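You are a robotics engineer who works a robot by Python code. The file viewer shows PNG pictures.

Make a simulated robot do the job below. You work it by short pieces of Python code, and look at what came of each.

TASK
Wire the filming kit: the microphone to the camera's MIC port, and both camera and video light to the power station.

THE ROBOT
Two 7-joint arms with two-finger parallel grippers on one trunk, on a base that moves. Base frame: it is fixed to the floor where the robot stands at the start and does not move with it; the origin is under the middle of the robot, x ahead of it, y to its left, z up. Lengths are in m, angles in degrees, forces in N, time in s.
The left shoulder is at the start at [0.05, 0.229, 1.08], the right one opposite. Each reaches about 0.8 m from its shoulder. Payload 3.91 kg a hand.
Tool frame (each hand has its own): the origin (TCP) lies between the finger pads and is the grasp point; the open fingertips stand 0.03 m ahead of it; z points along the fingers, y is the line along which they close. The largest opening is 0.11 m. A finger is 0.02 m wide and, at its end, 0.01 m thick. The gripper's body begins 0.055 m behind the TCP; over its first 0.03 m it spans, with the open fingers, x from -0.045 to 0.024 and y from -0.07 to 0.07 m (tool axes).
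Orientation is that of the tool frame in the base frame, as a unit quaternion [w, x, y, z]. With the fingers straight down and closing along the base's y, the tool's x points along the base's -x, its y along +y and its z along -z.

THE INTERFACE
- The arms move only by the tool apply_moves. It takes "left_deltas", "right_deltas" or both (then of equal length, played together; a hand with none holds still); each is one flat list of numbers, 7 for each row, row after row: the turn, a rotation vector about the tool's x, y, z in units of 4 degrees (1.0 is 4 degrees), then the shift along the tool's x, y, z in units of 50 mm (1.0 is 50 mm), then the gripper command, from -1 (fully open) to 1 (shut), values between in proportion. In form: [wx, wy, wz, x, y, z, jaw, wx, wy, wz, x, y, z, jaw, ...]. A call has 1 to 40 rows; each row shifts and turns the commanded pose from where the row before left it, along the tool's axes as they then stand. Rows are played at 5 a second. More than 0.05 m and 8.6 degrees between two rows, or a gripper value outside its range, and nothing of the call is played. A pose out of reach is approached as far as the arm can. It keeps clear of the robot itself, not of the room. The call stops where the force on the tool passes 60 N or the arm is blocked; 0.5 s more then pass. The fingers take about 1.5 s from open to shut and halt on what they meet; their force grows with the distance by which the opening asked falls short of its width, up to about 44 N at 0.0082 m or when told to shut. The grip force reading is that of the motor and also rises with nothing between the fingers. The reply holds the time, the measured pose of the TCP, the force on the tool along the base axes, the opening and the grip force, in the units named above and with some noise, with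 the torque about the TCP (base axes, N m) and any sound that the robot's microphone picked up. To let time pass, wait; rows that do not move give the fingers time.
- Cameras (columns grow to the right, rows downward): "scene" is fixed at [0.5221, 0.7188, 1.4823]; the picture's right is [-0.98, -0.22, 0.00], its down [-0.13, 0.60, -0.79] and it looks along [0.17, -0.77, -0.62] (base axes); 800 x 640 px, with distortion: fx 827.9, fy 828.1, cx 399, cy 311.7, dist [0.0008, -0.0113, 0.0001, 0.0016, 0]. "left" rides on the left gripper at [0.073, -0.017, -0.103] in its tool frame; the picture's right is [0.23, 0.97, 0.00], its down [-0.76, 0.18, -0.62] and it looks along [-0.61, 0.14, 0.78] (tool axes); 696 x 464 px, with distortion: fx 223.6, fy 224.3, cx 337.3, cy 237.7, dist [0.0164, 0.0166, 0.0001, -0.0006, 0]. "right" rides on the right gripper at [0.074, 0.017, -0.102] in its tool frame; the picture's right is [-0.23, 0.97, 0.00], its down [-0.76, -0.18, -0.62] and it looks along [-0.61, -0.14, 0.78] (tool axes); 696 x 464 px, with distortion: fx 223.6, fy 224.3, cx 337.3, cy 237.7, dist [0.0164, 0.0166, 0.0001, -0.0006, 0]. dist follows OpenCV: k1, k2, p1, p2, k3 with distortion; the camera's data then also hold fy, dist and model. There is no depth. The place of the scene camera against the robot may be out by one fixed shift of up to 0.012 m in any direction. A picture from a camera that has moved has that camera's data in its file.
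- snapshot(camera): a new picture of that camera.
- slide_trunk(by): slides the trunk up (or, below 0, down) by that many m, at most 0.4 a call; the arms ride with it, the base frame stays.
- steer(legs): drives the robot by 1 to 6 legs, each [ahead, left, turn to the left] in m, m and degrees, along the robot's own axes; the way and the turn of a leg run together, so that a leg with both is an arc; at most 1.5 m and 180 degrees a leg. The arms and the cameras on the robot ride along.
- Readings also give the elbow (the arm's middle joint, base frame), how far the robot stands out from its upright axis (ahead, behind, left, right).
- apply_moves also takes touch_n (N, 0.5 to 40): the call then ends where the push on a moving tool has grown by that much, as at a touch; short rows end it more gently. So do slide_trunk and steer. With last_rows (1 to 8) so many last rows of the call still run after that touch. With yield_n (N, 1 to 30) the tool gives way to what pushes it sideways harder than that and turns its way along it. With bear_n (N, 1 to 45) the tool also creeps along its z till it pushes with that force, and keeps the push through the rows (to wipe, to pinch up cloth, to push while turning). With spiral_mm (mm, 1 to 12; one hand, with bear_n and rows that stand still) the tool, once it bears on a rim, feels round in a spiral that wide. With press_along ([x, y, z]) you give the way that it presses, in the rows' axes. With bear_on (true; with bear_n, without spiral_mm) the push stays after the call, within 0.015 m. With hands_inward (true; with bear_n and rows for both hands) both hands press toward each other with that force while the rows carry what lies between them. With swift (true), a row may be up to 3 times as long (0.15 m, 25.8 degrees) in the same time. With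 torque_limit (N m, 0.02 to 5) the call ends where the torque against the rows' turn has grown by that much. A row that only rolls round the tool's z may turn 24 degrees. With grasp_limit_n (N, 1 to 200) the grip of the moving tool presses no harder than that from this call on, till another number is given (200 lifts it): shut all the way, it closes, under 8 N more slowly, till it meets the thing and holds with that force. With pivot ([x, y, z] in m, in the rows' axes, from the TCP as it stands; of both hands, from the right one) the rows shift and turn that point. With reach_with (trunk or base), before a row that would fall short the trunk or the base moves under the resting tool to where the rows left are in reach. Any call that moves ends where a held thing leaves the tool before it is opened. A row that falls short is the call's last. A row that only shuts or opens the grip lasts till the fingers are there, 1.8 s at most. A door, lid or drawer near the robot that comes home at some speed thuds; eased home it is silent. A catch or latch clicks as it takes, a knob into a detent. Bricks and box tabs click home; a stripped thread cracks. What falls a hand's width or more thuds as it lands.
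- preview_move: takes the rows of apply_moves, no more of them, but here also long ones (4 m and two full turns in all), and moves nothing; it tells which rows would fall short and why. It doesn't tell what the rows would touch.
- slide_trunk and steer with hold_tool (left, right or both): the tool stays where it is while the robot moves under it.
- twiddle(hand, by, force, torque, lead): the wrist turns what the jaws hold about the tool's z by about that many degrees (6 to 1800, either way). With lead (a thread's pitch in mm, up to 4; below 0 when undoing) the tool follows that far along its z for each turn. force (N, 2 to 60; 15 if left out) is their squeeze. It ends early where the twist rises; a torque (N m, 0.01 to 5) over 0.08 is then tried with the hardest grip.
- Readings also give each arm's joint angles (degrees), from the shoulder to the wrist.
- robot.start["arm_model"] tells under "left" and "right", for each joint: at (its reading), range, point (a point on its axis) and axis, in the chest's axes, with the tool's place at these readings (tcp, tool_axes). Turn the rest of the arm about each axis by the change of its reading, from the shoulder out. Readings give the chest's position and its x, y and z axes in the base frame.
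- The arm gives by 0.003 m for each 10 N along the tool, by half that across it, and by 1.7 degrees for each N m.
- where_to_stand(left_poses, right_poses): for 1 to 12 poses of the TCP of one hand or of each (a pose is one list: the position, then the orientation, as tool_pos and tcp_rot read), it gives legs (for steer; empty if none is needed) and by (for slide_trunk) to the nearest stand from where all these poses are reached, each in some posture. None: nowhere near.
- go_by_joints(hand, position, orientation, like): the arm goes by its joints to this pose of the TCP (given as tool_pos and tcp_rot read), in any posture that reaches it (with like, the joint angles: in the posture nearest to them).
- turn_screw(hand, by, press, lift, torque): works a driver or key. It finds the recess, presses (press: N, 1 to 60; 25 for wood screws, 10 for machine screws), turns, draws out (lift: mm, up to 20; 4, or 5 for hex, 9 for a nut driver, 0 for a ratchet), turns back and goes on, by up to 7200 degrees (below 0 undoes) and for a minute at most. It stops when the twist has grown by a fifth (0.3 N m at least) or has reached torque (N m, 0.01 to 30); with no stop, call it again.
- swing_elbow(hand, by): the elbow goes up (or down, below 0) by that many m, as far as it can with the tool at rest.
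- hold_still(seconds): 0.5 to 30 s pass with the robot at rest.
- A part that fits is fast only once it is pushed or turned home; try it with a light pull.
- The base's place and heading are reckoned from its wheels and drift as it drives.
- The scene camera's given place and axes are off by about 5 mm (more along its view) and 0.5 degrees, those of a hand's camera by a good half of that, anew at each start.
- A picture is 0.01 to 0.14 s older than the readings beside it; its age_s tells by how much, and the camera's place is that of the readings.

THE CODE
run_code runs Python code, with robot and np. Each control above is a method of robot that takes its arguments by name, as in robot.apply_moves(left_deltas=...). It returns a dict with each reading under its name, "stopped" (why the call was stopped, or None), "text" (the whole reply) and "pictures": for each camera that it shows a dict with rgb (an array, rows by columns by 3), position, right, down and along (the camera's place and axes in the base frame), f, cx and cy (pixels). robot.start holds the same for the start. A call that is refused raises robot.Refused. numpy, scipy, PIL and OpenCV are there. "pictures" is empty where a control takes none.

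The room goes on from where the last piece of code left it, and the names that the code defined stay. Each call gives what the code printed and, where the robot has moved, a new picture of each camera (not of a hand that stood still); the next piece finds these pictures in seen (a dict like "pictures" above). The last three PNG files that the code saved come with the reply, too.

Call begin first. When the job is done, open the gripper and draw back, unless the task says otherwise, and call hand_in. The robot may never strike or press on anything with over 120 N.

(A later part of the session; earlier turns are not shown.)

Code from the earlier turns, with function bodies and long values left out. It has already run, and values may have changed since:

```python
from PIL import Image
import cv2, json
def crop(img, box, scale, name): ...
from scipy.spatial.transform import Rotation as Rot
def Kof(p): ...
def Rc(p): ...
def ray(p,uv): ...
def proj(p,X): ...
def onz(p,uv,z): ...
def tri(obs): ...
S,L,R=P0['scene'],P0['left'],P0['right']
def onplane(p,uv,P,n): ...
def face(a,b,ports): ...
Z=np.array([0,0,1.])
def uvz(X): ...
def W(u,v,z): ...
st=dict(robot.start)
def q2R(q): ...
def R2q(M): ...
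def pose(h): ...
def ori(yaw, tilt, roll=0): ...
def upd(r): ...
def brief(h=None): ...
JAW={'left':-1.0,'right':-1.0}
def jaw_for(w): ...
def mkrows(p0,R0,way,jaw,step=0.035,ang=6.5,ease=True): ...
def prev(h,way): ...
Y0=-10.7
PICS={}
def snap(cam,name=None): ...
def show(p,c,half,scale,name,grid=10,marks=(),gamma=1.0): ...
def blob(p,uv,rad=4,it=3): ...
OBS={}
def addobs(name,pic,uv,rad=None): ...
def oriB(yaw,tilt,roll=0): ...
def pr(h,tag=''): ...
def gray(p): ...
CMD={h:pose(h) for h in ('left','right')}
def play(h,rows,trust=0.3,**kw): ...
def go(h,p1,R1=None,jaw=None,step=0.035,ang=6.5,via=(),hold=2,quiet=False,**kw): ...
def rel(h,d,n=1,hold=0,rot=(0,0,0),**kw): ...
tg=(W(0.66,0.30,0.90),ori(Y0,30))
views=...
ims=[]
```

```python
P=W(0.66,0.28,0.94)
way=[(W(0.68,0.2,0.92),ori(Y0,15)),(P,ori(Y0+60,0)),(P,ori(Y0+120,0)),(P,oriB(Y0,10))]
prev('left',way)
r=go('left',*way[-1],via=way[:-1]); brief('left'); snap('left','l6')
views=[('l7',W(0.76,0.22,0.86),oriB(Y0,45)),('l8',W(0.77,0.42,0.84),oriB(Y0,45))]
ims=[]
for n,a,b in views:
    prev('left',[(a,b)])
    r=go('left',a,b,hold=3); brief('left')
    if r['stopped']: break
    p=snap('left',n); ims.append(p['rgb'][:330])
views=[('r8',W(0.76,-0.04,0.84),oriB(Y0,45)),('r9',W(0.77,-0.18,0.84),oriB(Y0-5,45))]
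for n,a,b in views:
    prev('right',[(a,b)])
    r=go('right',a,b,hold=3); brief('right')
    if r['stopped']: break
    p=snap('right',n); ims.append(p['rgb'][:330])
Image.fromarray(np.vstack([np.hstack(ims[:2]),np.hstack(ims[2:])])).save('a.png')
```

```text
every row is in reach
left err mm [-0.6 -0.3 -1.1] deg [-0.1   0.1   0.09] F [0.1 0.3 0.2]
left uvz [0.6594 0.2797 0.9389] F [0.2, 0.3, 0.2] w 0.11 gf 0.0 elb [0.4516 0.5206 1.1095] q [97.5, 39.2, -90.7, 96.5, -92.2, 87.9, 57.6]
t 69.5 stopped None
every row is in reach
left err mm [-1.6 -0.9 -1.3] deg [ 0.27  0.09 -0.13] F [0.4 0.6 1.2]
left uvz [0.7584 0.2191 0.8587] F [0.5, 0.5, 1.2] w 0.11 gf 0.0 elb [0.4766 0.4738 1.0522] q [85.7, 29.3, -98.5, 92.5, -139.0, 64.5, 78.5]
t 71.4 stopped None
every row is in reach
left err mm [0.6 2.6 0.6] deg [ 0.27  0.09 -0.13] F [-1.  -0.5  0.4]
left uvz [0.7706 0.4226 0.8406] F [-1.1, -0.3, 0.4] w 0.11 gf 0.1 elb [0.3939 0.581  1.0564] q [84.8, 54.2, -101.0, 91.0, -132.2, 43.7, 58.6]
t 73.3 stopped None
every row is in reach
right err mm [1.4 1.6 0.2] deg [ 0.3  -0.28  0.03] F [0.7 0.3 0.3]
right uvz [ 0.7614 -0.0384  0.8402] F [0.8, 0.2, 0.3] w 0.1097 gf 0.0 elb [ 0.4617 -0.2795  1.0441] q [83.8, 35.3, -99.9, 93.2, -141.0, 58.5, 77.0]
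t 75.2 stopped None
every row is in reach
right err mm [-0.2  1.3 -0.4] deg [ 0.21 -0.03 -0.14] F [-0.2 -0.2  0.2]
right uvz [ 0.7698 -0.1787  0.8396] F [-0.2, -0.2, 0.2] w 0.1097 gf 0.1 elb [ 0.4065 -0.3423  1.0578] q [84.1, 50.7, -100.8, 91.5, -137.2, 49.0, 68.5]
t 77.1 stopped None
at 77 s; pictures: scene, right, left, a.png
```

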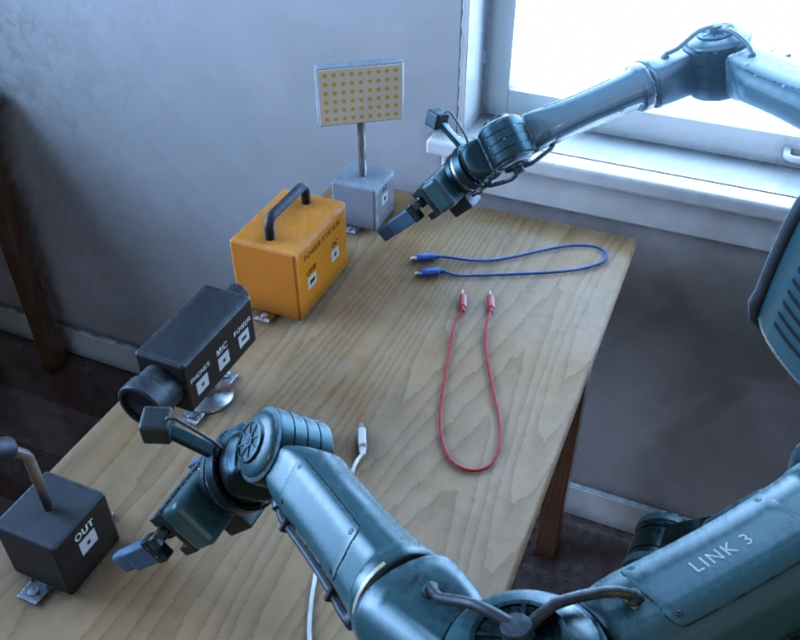

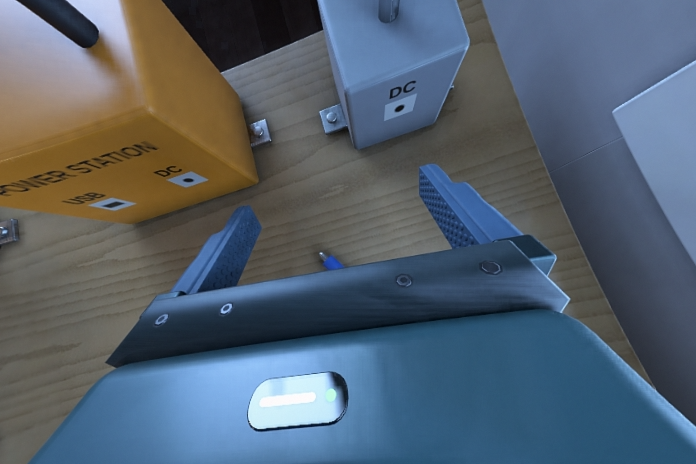

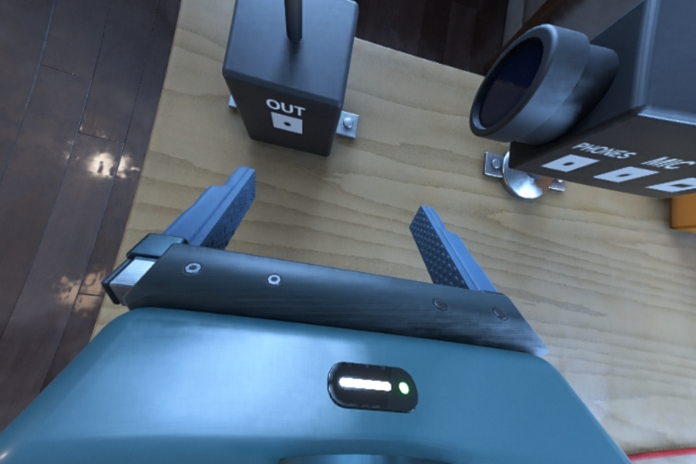

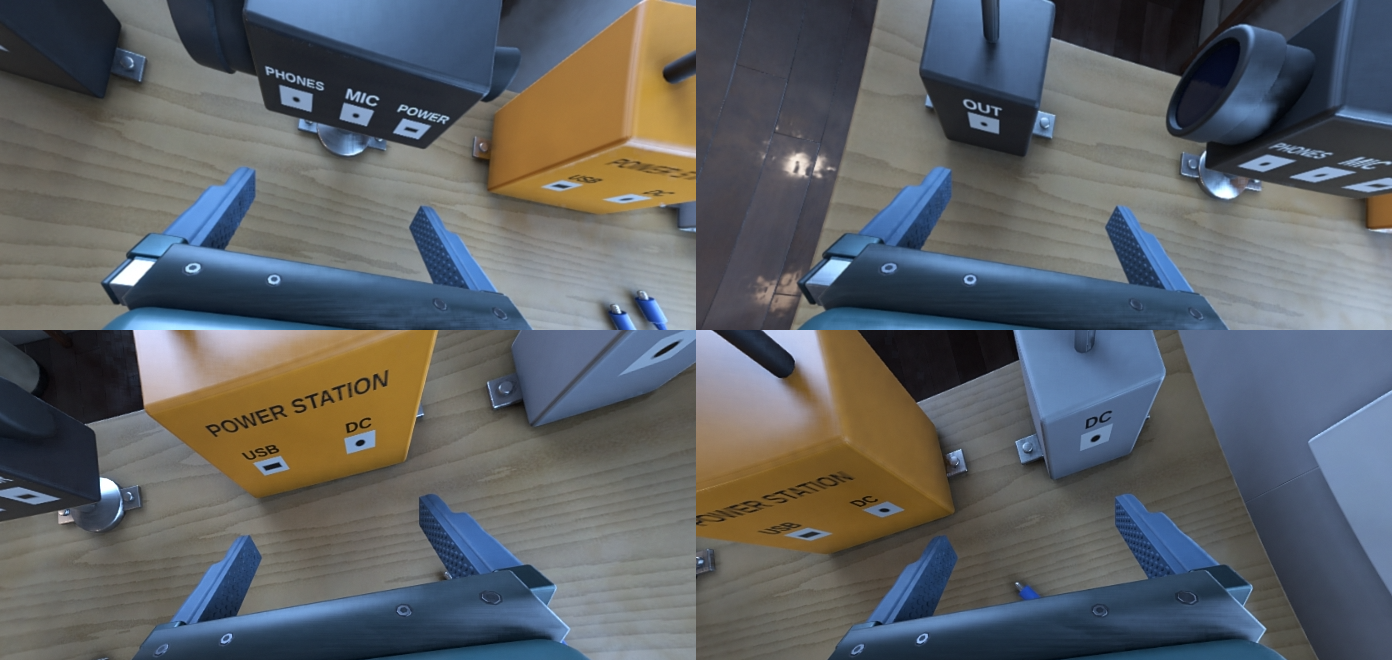

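```python
from scipy.optimize import least_squares
for name,lst in {'ldc':[('r9',(399,108),6)],
 'pdc':[('r8',(360,113),7),('r9',(188,180),(7,4)),('l5',(167,197),6),('l1',(8,159),(7,4)),('l7',(629,199),(8,3))],
 'pusb':[('r8',(272,136),(10,6)),('r9',(113,204),(11,4)),('l1',(88,175),(10,5)),('l4',(72,154),(16,8)),('l7',(562,186),(11,4))],
 'cpow':[('r8',(35,166),(12,5)),('l4',(283,226),(9,6)),('l5',(390,251),(8,6)),('l7',(412,129),(9,5))],
 'cmic':[('l1',(259,228),4),('l2',(13,201),(9,7)),('l3',(104,177),8),('l4',(329,235),6),('l7',(358,115),6),('l8',(627,175),(6,4))],
 'cpho':[('l1',(291,233),4),('l2',(95,215),7),('l3',(179,198),6),('l4',(373,243),5),('l7',(296,99),6),('l8',(571,163),(6,4)),('l5',(481,262),4),('r6',(488,199),3)],
 'mout':[('l2',(354,226),5),('l3',(392,232),4),('l4',(548,248),4),('l8',(287,123),5)]}.items():
    for a in lst: addobs(name,*a)
for name in OBS:
    X,res=tri([(PICS[k],v) for k,v in OBS[name].items()]); print(name,uvz(X),{k:tuple(r) for k,r in zip(OBS[name],np.array(res).tolist())})
NOM={}
for h in ('left','right'):
    ps=[p for p in PICS.values() if p['cam']==h]
    t=np.mean([p['tR'].T@(p['position']-p['tp']) for p in ps],0)
    M=Rot.from_matrix([p['tR'].T@Rc(p) for p in ps]).mean().as_matrix(); NOM[h]=(t,M); print(h,t,M)
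def toolpose(p):
    t,M=NOM[p['cam']]
    R2=Rc(p)@M.T; Rm=Rot.from_matrix([R2,p['tR']]).mean().as_matrix()
    return (p['tp']+p['position']-Rm@t)/2,Rm
CAL={h:np.zeros(6) for h in NOM}
def camof(p,cal=None,d=np.zeros(6),tpR=None):
    h=p['cam']; t,M=NOM[h]; c=CAL[h] if cal is None else cal
    tp,tR=toolpose(p) if tpR is None else tpR
    tp=tp+d[:3]; tR=Rot.from_rotvec(d[3:]).as_matrix()@tR
    MM=tR@Rot.from_rotvec(c[3:]).as_matrix()@M
    q=dict(p); q['position']=tp+tR@(t+c[:3]); q['right'],q['down'],q['along']=MM.T; return q
def bundle(OBS,extra=None):
    names=list(OBS); pics=sorted({k for n in names for k in OBS[n]})
    X0=np.array([tri([(PICS[k],v) for k,v in OBS[n].items()])[0] for n in names])
    TP={k:toolpose(PICS[k]) for k in pics}
    def f(x,split=False):
        cal={'left':x[:6],'right':x[6:12]}; X=x[12:12+3*len(names)].reshape(-1,3); D=x[12+3*len(names):].reshape(-1,6)
        cams={k:camof(PICS[k],cal[PICS[k]['cam']],D[i],TP[k]) for i,k in enumerate(pics)}
        res=[(proj(cams[k],X[i])-v)/0.35 for i,n in enumerate(names) for k,v in OBS[n].items()]
        if split: return res,D
        pri=[x[:3]/0.002,x[3:6]/0.004,x[6:9]/0.002,x[9:12]/0.004,(D[:,:3]/0.0005).ravel(),(D[:,3:]/0.0012).ravel()]
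        if extra: pri.append(extra(cal,dict(zip(names,X))))
        return np.concatenate(res+pri)
    x0=np.concatenate([np.zeros(12),X0.ravel(),np.zeros(6*len(pics))])
    s=least_squares(f,x0,loss='soft_l1',f_scale=2.0,x_scale=0.001)
    sd=np.sqrt(np.diag(np.linalg.inv(s.jac.T@s.jac)))
    x=s.x; res,D=f(x,True)
    print('rms px',np.sqrt(np.mean(np.square(res)))*0.35,'max',np.abs(res).max()*0.35,'pose rms',np.sqrt((D**2).mean(0))*1000)
    print('L',x[:3]*1000,np.degrees(x[3:6]),sd[:3]*1000); print('R',x[6:9]*1000,np.degrees(x[9:12]),sd[6:9]*1000)
    X=x[12:12+3*len(names)].reshape(-1,3)
    for i,n in enumerate(names): print(n,np.round(uvz(X[i])*1000,1),np.round(sd[12+3*i:15+3*i]*1000,2))
    return {'left':x[:6],'right':x[6:12]},dict(zip(names,X))
CAL,PT=bundle(OBS)
```

```text
ldc [ 0.846  -0.246   0.8008] {'r1': (1.2, 0.6), 'r2': (0.5, 1.2), 'r3': (0.3, 0.6), 'r4': (2.8, -0.4), 'r5': (2.0, -0.3), 'r9': (7.5, 4.8)}
pdc [ 0.8496 -0.0694  0.8019] {'r1': (1.5, 1.7), 'r3': (-0.9, 3.3), 'r4': (3.1, 0.9), 'r5': (3.3, 0.5), 'r6': (5.1, -0.3), 'r8': (4.9, 1.5), 'r9': (7.9, 0.1), 'l5': (-1.1, -0.5), 'l1': (-0.6, -1.2), 'l7': (2.0, 3.0)}
pusb [0.8488 0.002  0.8027] {'r2': (0.5, 3.3), 'r5': (3.2, 1.5), 'r6': (4.5, 0.5), 'r8': (4.7, 1.3), 'r9': (7.7, 0.1), 'l1': (-0.2, -0.6), 'l4': (0.6, 1.7), 'l7': (0.7, 3.1)}
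cpow [0.8483 0.1733 0.8309] {'r1': (2.1, 2.5), 'r5': (-0.2, 2.5), 'r6': (1.6, 0.4), 'r8': (14.8, 0.7), 'l4': (-0.0, 0.7), 'l5': (1.1, -0.0), 'l7': (-1.7, 4.2)}
cmic [0.8491 0.2173 0.8297] {'r5': (-3.7, 2.7), 'r1': (0.2, 2.8), 'l1': (0.2, -1.0), 'l2': (1.3, 0.9), 'l3': (-0.1, -0.4), 'l4': (0.0, 0.0), 'l7': (-2.1, 4.0), 'l8': (-2.5, 1.6)}
mout [0.8494 0.4676 0.7967] {'r6': (-1.1, 1.2), 'l2': (-0.6, 0.1), 'l3': (-0.3, -0.4), 'l4': (0.1, -0.1), 'l8': (-1.9, 1.7)}
cpho [0.8505 0.2609 0.8299] {'l1': (-0.3, -0.5), 'l2': (0.7, 1.7), 'l3': (-1.0, 0.4), 'l4': (-0.9, 0.7), 'l7': (-0.8, 2.6), 'l8': (-1.4, -0.2), 'l5': (1.6, -1.2), 'r6': (-0.9, 1.1)}
left [ 0.0739 -0.0172 -0.102 ] [[ 0.2271 -0.7625 -0.6059]
 [ 0.9739  0.1778  0.1414]
 [-0.0001 -0.6221  0.7829]]
right [ 0.0743  0.0171 -0.1029] [[-0.2273 -0.7611 -0.6075]
 [ 0.9738 -0.1774 -0.1421]
 [ 0.0004 -0.6239  0.7815]]
rms px 0.11931580812320086 max 0.7311709627020377 pose rms [0.2557 0.2624 0.2286 0.3334 0.1686 0.3951]
L [-0.368  -1.3779 -3.9412] [-0.2294  0.0244 -0.0179] [0.5514 0.3335 1.341 ]
R [-2.7251  1.4222  0.5013] [-0.4448 -0.1637  0.1852] [0.5661 0.3705 1.28  ]
ldc [ 847.6 -243.3  801.4] [0.93 0.57 1.18]
pdc [847.5 -68.2 804.3] [0.88 0.3  1.09]
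pusb [847.3   1.8 804.5] [0.87 0.3  1.07]
cpow [847.4 172.9 833.4] [0.86 0.31 1.05]
cmic [847.3 216.9 833.4] [0.84 0.3  1.06]
mout [848.  467.8 800.8] [0.96 0.42 1.15]
cpho [847.7 260.8 833.3] [0.85 0.29 1.06]
at 77 s; pictures: none, as the robot has not moved
```

```python
def C(n): return camof(PICS[n]) if isinstance(n,str) else camof(n)
def toolpts(p,pts):
    tp,tR=toolpose(p); return np.array([tp+tR@np.array(x) for x in pts])
fp=[(x,y,z) for x in(-0.01,0.01) for y in(-0.055,0.055) for z in (0.03,)]
p=PICS['r9']; m=proj(C('r9'),toolpts(p,fp)); print(m)
a=show(p,(250,220),30,8,None,marks=m,gamma=0.6); b=show(p,(430,185),30,8,None,marks=m,gamma=0.6)
p=PICS['l8']; m=proj(C('l8'),toolpts(p,fp)); print(m)
c=show(p,(245,185),30,8,None,marks=m); d=show(p,(420,220),30,8,None,marks=m)
Image.fromarray(np.vstack([np.hstack([a,b]),np.hstack([c,d])])).save('a.png')
show(PICS['r4'],(140,75),(100,75),6,'b.png',gamma=0.7);
show(PICS['r7'],(360,120),(70,90),6,'c.png',gamma=0.7);
```

```text
[[263.3918 227.694 ]
 [417.8682 195.8047]
 [250.4688 204.2555]
 [417.596  166.8297]]
None origin (220, 190) scale 8
None origin (400, 155) scale 8
[[255.8299 197.1774]
 [406.8366 226.9769]
 [255.9604 168.9714]
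 [418.8835 204.073 ]]
None origin (215, 155) scale 8
None origin (390, 190) scale 8
b.png origin (40, 0) scale 6
c.png origin (290, 30) scale 6
at 77 s; pictures: a.png, b.png, c.png
```

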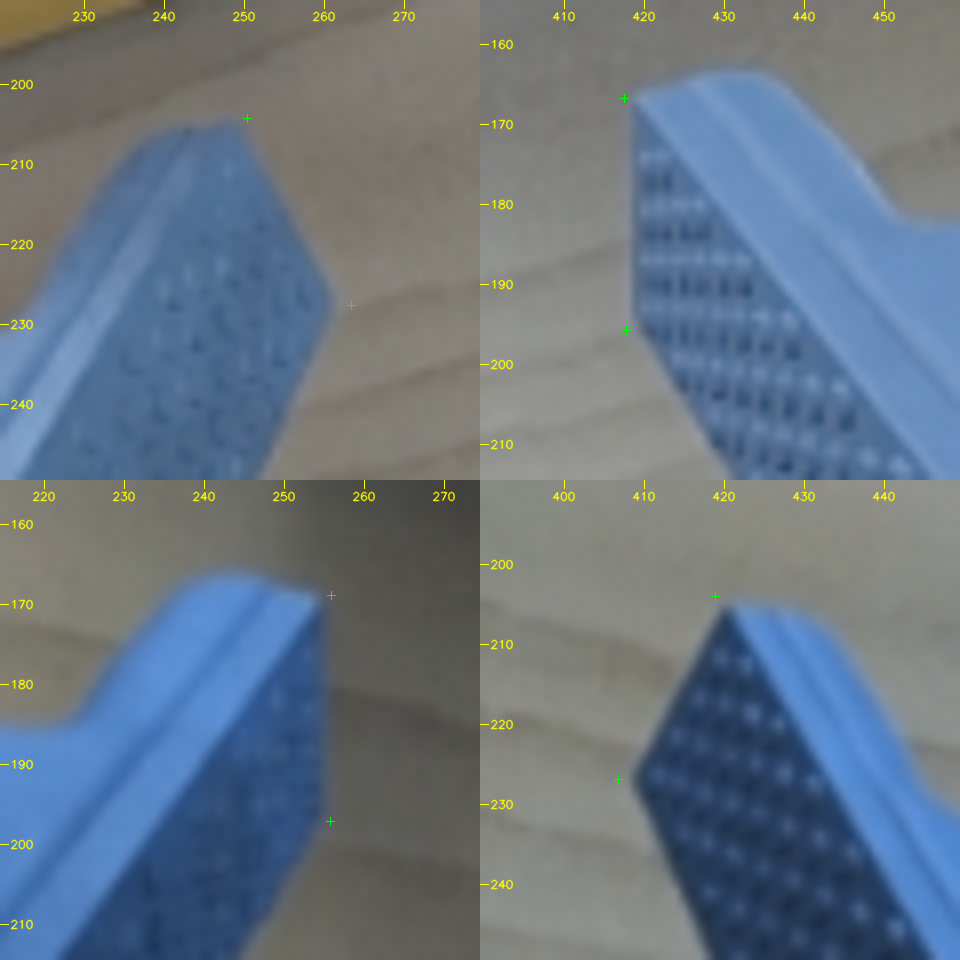

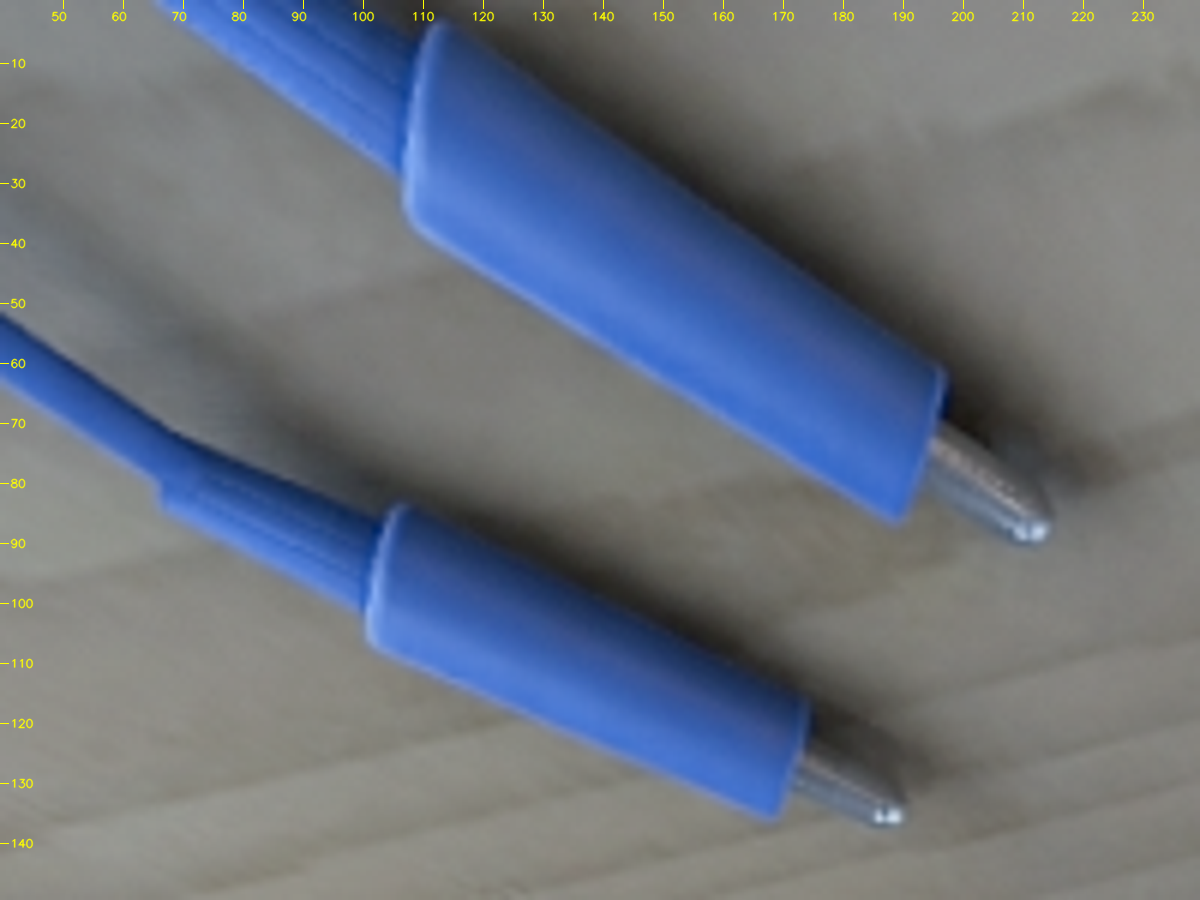

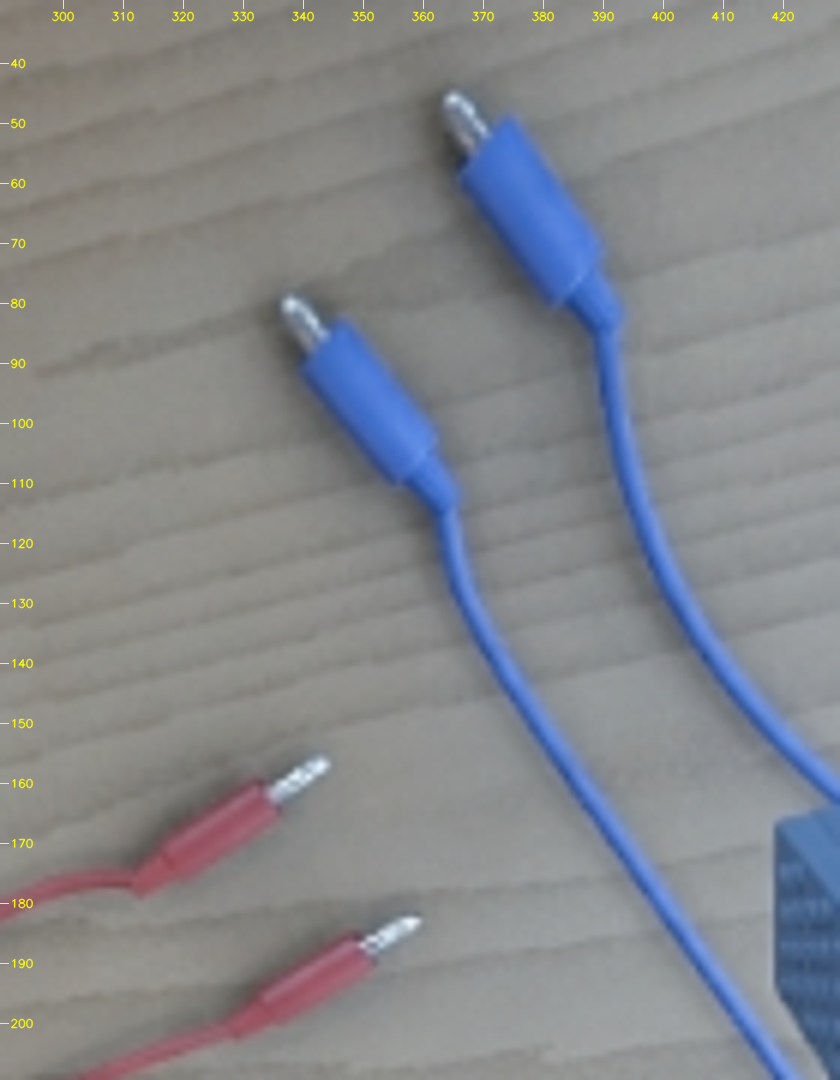

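```python
def tri2(d):
    X,res=tri([(C(k),v) for k,v in d.items()]); print(np.round(uvz(X)*1000,1),[tuple(r) for r in np.array(res).tolist()]); return X
b1t=tri2({'r4':(190,136),'r7':(364.3,44.8),'r2':(327,144.5),'r3':(402.5,76),'r9':(319.5,252)})
b2t=tri2({'r4':(214,88),'r7':(337.3,79),'r2':(365.5,111)})
b1r=tri2({'r4':(104,95),'r7':(385.8,75.5),'r2':(291,118)})
b2r=tri2({'r4':(109,20),'r7':(359,106.5),'r2':(330.5,74)})
for t,r_ in ((b1t,b1r),(b2t,b2r)):
    d=t-r_; print(np.linalg.norm(d),np.degrees(np.arctan2(d[1],d[0])))
JAW['right']=jaw_for(0.03); JAW['left']=jaw_for(0.03)
rel('right',(0,0,0),n=8); rel('left',(0,0,0),n=8); brief()
p=snap('right','r10'); q=snap('left','l9')
w=st['right_grip_width']/2; m=proj(C('r10'),toolpts(p,[(x,y,0.03) for x in(-0.01,0.01) for y in(-w,w)])); print(m)
a=show(p,(335,200),(40,30),12,None,marks=m,gamma=0.6)
w=st['left_grip_width']/2; m=proj(C('l9'),toolpts(q,[(x,y,0.03) for x in(-0.01,0.01) for y in(-w,w)])); print(m)
b=show(q,(335,200),(40,30),12,None,marks=m)
Image.fromarray(np.vstack([a,b])).save('a.png')
```

```text
[ 764.8 -150.5  766.4] [(0.3, 0.2), (0.4, -0.9), (-0.2, 0.5), (-0.6, -2.1), (-0.9, 0.4)]
[ 743.7 -117.3  766.3] [(0.3, -0.1), (0.2, 0.1), (0.1, 0.2)]
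[ 734.7 -168.5  765.6] [(-0.1, -0.9), (0.1, 0.1), (0.0, 0.7)]
[ 713.7 -135.6  766.6] [(-0.4, -1.5), (0.1, 0.0), (-0.0, 0.9)]
0.03508989818125932 20.19839547156366
0.035104928153038686 20.692261842704784
left uvz [0.7707 0.4224 0.8406] F [-0.5, 0.1, 0.2] w 0.0303 gf 0.0 elb [0.3954 0.5833 1.0567] q [84.2, 54.3, -100.9, 90.8, -132.7, 43.0, 59.1]
right uvz [ 0.7697 -0.1786  0.8395] F [-0.4, 0.3, 0.3] w 0.0298 gf 0.0 elb [ 0.4065 -0.3423  1.0578] q [84.1, 50.7, -100.8, 91.5, -137.3, 49.0, 68.5]
t 82.7 stopped None
[[316.3106 216.8235]
 [357.9766 208.2262]
 [307.44   191.6407]
 [352.4745 181.567 ]]
None origin (295, 170) scale 12
[[314.2042 208.744 ]
 [355.613  216.9118]
 [319.2656 182.7433]
 [363.9002 192.349 ]]
None origin (295, 170) scale 12
at 83 s; pictures: scene, right, left, a.png
```

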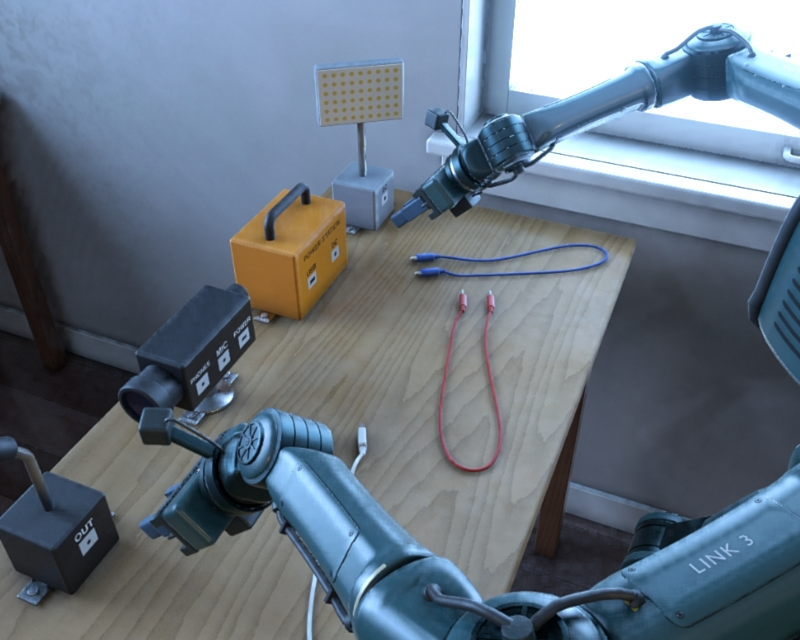

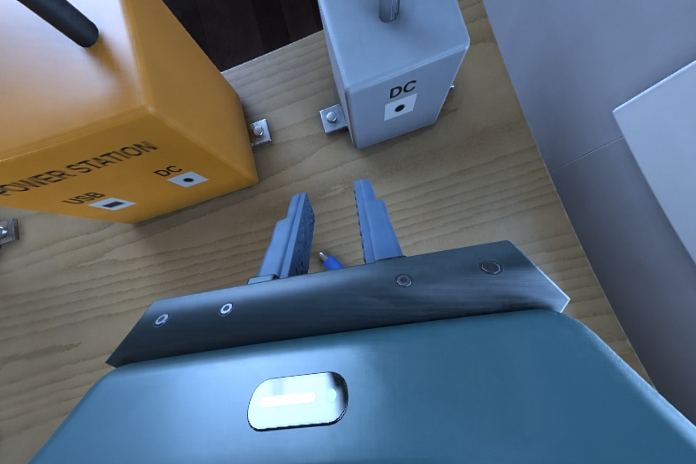

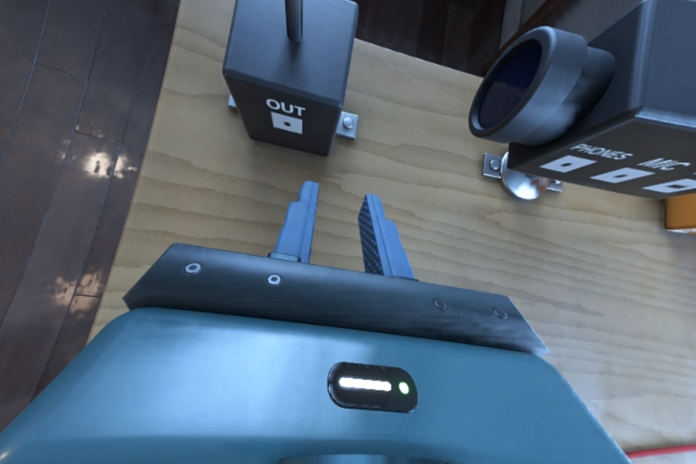

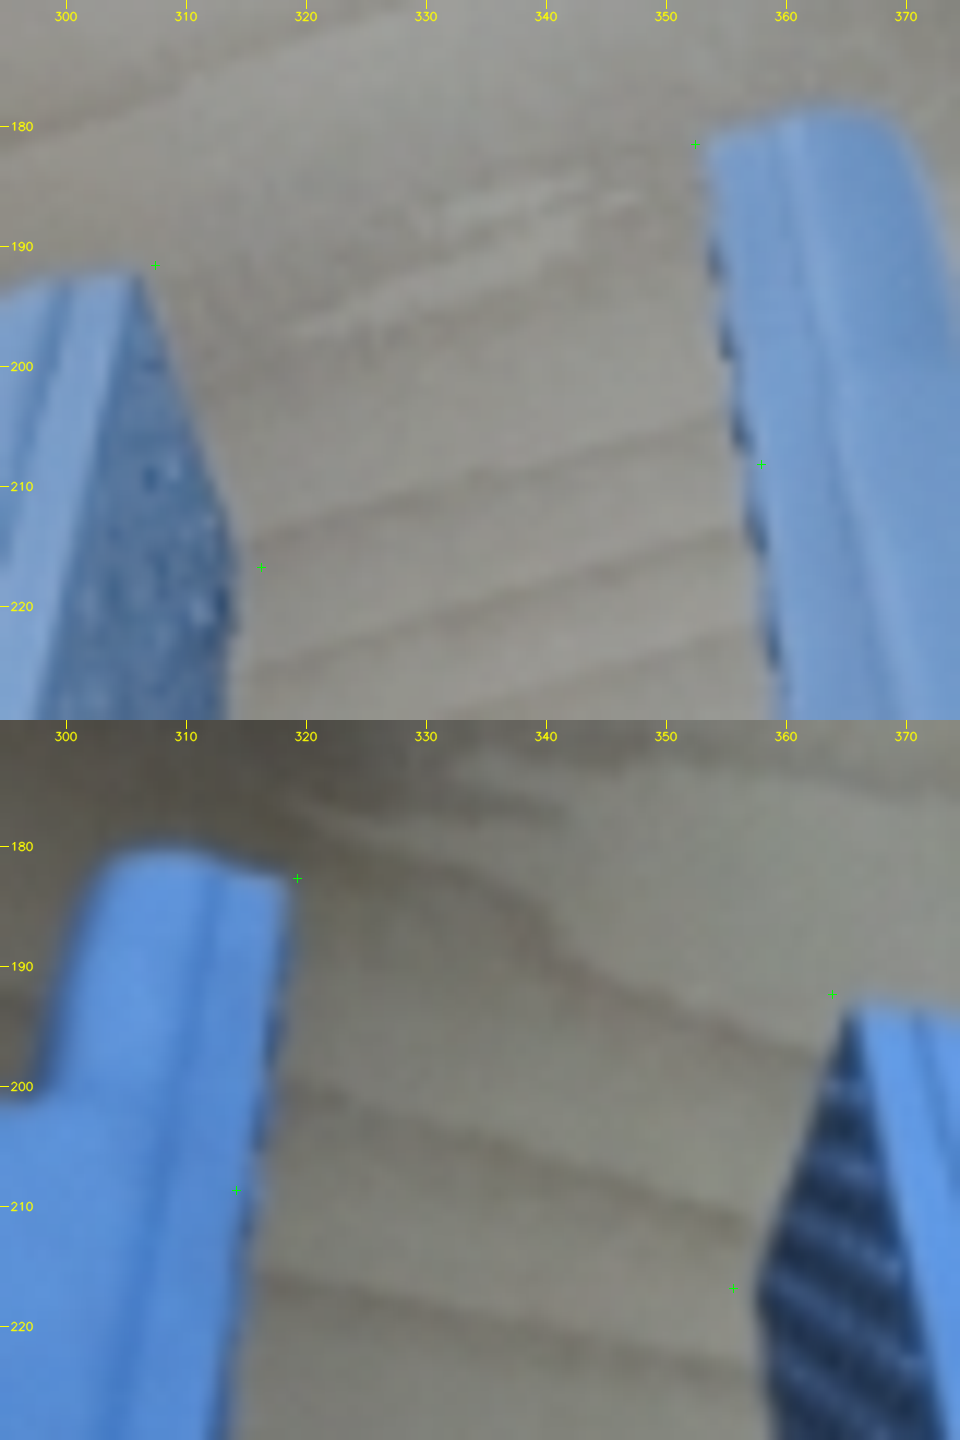

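```python
ZT=0.7608
for uv in [(366.5,59),(375,49),(382,80.5),(390,71),(364.3,44.8)]: print(np.round(uvz(onz(C('r7'),uv,0.7663))*1000,1))
print('panel',[np.round(uvz(tri([(C('r6'),a),(C('l5'),b)])[0]),4) for a,b in [((38,359),(69,305))]])
LOW=np.array([-0.01,0,0.03])   # lowest finger corner in tool frame
def dirof(yaw): return np.array([np.cos(np.radians(yaw)),np.sin(np.radians(yaw)),0])
def grasp_pose(shoulder,yaw,tilt,back,zlow):
    M=oriB(yaw,tilt); c=np.array(shoulder)-dirof(yaw)*back; c[2]=zlow
    return c-M@LOW,M
sh=onz(C('r7'),(370.8,54),0.7663); print(uvz(sh))
gp,gM=grasp_pose(sh,20.4,35,0.020,ZT+0.022)
prev('right',[(gp+Z*0.03,gM),(gp,gM)])
go('right',gp,gM,via=[(gp+Z*0.03,gM)],step=0.02,hold=3); brief('right')
p=snap('right','g1')
show(p,(335,190),(60,60),8,'a.png',gamma=0.7,marks=proj(C('g1'),[sh,b1t,b1r]));
```

```text
[ 752.9 -150.4  766.3]
[ 758.5 -160.   766.3]
[ 731.4 -163.8  766.3]
[ 737.4 -173.   766.3]
[ 764.2 -150.   766.3]
panel [array([ 0.9297, -0.1981,  0.929 ])]
[ 0.7557 -0.1553  0.7663]
every row is in reach
right err mm [ 0.1 -1.1  0.3] deg [-0.3   0.06  0.04] F [1.  0.9 0.4]
right uvz [ 0.7309 -0.1714  0.8134] F [1.2, 0.7, 0.4] w 0.0298 gf 0.0 elb [ 0.3883 -0.361   1.0638] q [87.9, 55.9, -106.4, 88.0, -92.0, 36.9, 1.9]
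t 85.0 stopped None
a.png origin (275, 130) scale 8
at 85 s; pictures: scene, right, a.png
```

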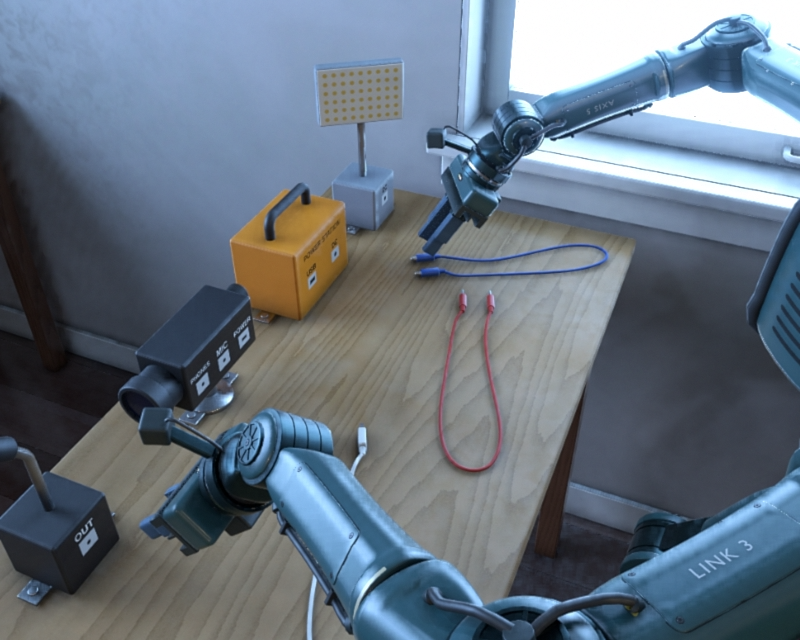

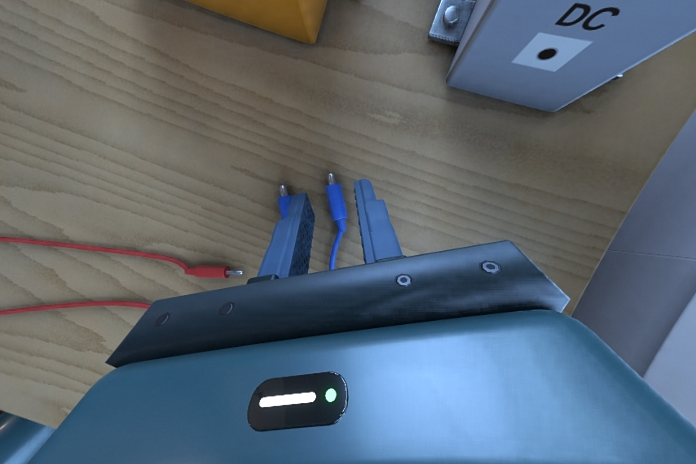

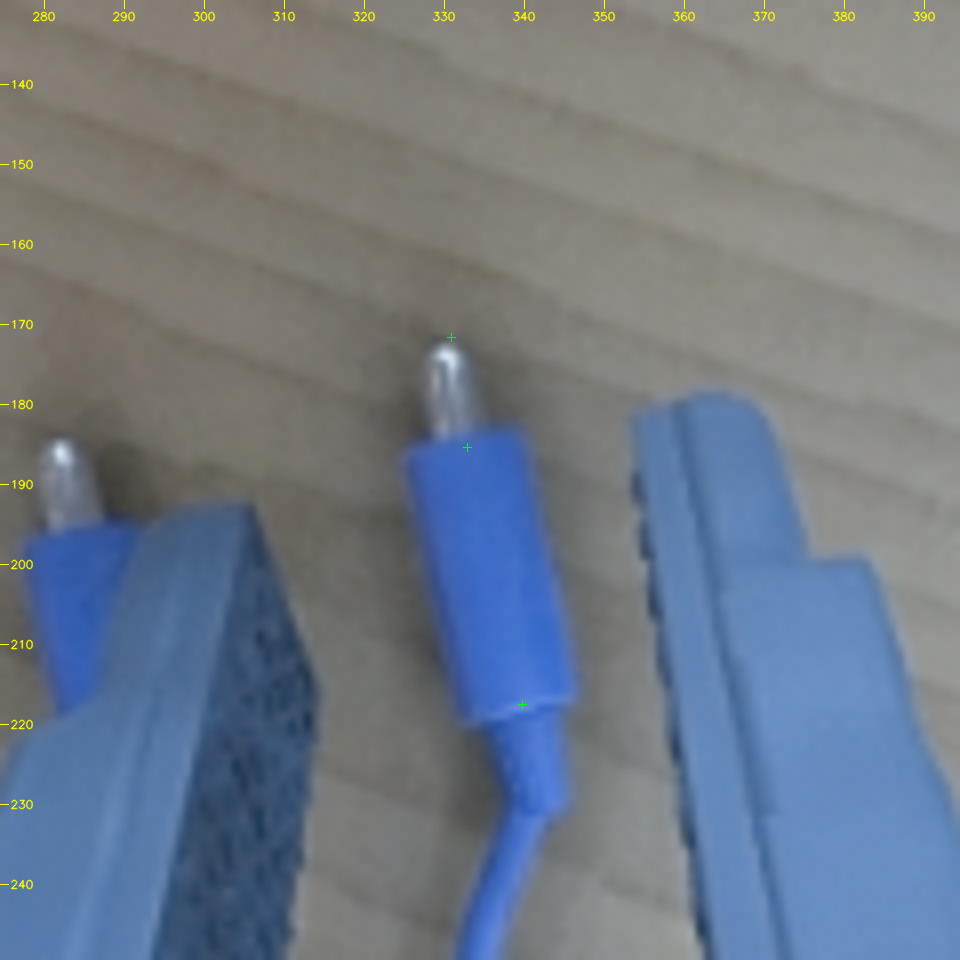

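```python
def ortho(p,center,ex,ey,half=(0.03,0.03),ppm=14000,gamma=0.75,name=None,marks=(),grid=0.005,cam=None):
    # plane picture: right = ex, up = ey; ticks in mm from center
    c=cam if cam is not None else C(p); 
    nx,ny=int(2*half[0]*ppm),int(2*half[1]*ppm)
    xs=(np.arange(nx)-nx/2+0.5)/ppm; ys=-(np.arange(ny)-ny/2+0.5)/ppm
    XX,YY=np.meshgrid(xs,ys); Pw=np.array(center)+XX[...,None]*ex+YY[...,None]*ey
    Xc=(Pw-c['position'])@Rc(c); x=Xc[...,0]/Xc[...,2]; y=Xc[...,1]/Xc[...,2]
    k1,k2,p1,p2,k3=c['dist']; r2=x*x+y*y; d=1+k1*r2+k2*r2*r2
    mx=(x*d+2*p1*x*y+p2*(r2+2*x*x))*c['f']+c['cx']; my=(y*d+p1*(r2+2*y*y)+2*p2*x*y)*c['fy']+c['cy']
    img=(255*(c['rgb']/255.)**gamma).astype(np.uint8)
    a=cv2.remap(img,mx.astype(np.float32),my.astype(np.float32),cv2.INTER_CUBIC)
    o=a.copy()
    for k in range(-int(half[0]/grid),int(half[0]/grid)+1):
        X=int(nx/2+k*grid*ppm); cv2.line(o,(X,0),(X,ny),(255,255,0) if k else (255,0,0),1); cv2.putText(a,'%d'%round(k*grid*1000),(X+2,12),0,0.4,(255,255,0),1,cv2.LINE_AA)
    for k in range(-int(half[1]/grid),int(half[1]/grid)+1):
        Y=int(ny/2-k*grid*ppm); cv2.line(o,(0,Y),(nx,Y),(255,255,0) if k else (255,0,0),1); cv2.putText(a,'%d'%round(k*grid*1000),(2,Y-2),0,0.4,(255,255,0),1,cv2.LINE_AA)
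    a=cv2.addWeighted(a,0.72,o,0.28,0)
    for m in marks:
        q=onplane(c,proj(c,m),center,np.cross(ex,ey))-center
        cv2.drawMarker(a,(int(nx/2+q@ex*ppm),int(ny/2-q@ey*ppm)),(0,255,0),cv2.MARKER_CROSS,11,1)
    if name: Image.fromarray(a).save(name)
    return a
def top(p,center,yaw,**kw):
    d=dirof(yaw); return ortho(p,np.array(center),np.cross(d,Z),d,**kw)
def force(h,s=0.6):
    upd(robot.hold_still(seconds=s)); return uvz(np.array(st[h+'_wrist_force']))
def lowz(h):
    p,M=pose(h); return (p+M@LOW)[2]
sh=onz(C('g1'),(332.4,184.6),0.7663); print(uvz(sh))
gp,gM=grasp_pose(sh,20.4,35,0.020,ZT+0.004)
go('right',gp,gM,step=0.006,hold=2)
F0=force('right',1.0); print(F0)
for i in range(12):
    rel('right',(0,0,-0.0007),hold=3,trust=0); F=uvz(np.array(st['right_wrist_force']))-F0
    print('cmd low',round((CMD['right'][0]+CMD['right'][1]@LOW)[2]*1000,1),'read',round(lowz('right')*1000,1),np.round(F,1))
    if F[2]>2.5: break
p=snap('right','g2'); top('g2',sh,20.4,name='a.png');
```

```text
[ 0.7561 -0.1547  0.7663]
right err mm [-0.5 -0.4 -0.5] deg [-0.3   0.06  0.04] F [-0.1 -0.2 -0.2]
[0.6136 0.523  0.2   ]
cmd low 763.9 read 764.6 [-0.5 -0.2 -0.4]
cmd low 763.2 read 764.1 [-0.8 -0.6 -0.3]
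cmd low 762.5 read 761.5 [-1.  -0.5 -0.6]
cmd low 761.8 read 761.6 [-0.2 -0.7 -1.3]
cmd low 761.1 read 762.0 [-0.5 -0.5  0.5]
cmd low 760.4 read 760.8 [-0.4  0.2  0. ]
cmd low 759.7 read 760.5 [-0.2 -1.5  1.4]
cmd low 759.0 read 760.5 [-0.  -1.   2.4]
cmd low 758.3 read 760.5 [-0.9 -0.6  3.5]
at 95 s; pictures: scene, right, a.png
```

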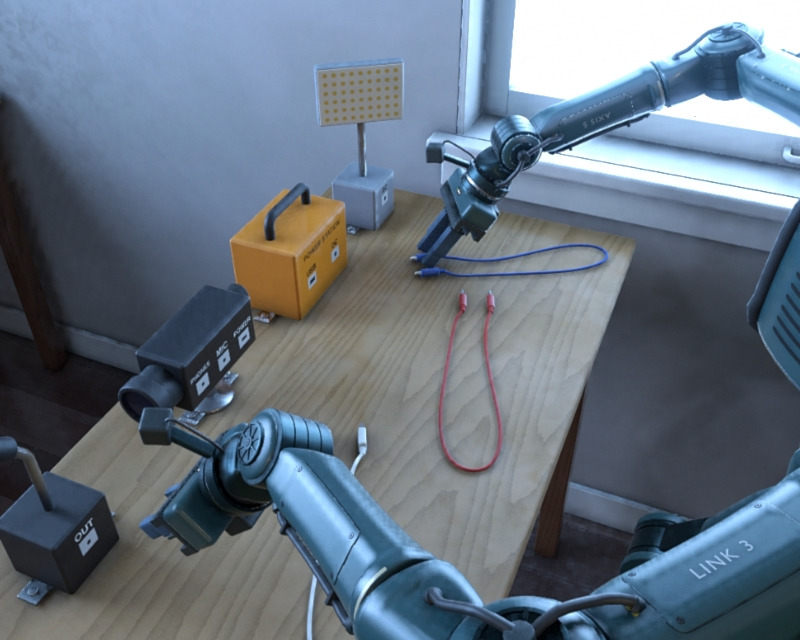

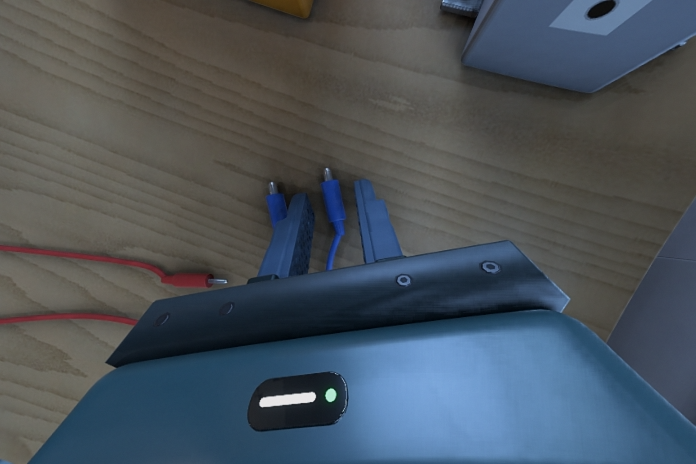

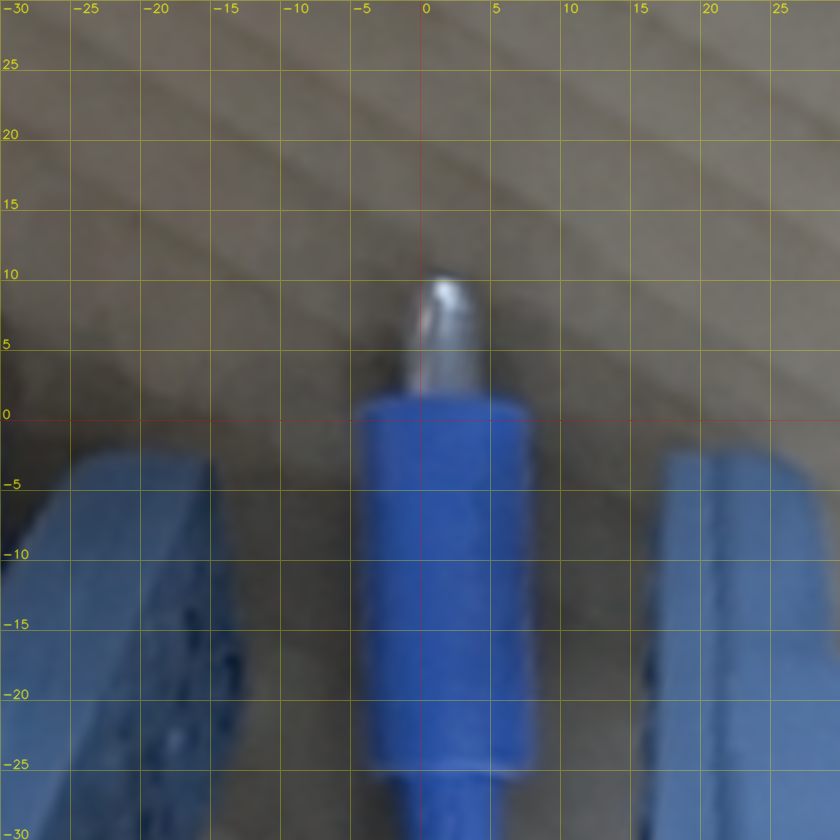

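```python
ZT=0.7605
rel('right',(0,0,0.0029),hold=2,trust=0); print(lowz('right'))
JAW['right']=1.0
rel('right',(0,0,0),n=6,grasp_limit_n=38,trust=0); brief('right'); print(lowz('right'))
p=snap('right','g3'); GP=toolpose(p)
a=top('g3',sh,20.4)
rel('right',(0,0,0.04),n=6,hold=3); brief('right')
p=snap('right','g4'); tp,tR=toolpose(p)
shT=GP[1].T@(sh-GP[0]); print(shT)
b=top('g4',tp+tR@shT,20.4)
Image.fromarray(np.hstack([a,b])).save('a.png')
```

```text
0.7606641429566897
right uvz [ 0.7323 -0.17    0.7915] F [0.3, -0.4, -0.1] w 0.0106 gf 30.5 elb [ 0.3916 -0.3587  1.0551] q [85.2, 54.7, -106.4, 86.0, -92.1, 34.6, 1.1]
t 98.2 stopped None
0.7611729438055812
right uvz [ 0.733  -0.1701  0.831 ] F [-0.6, -0.3, -0.6] w 0.0106 gf 31.4 elb [ 0.3856 -0.3636  1.0693] q [89.0, 56.5, -104.5, 88.8, -91.1, 39.7, 1.7]
t 100.1 stopped None
[ 0.0094 -0.0004  0.0366]
at 100 s; pictures: scene, right, a.png
```

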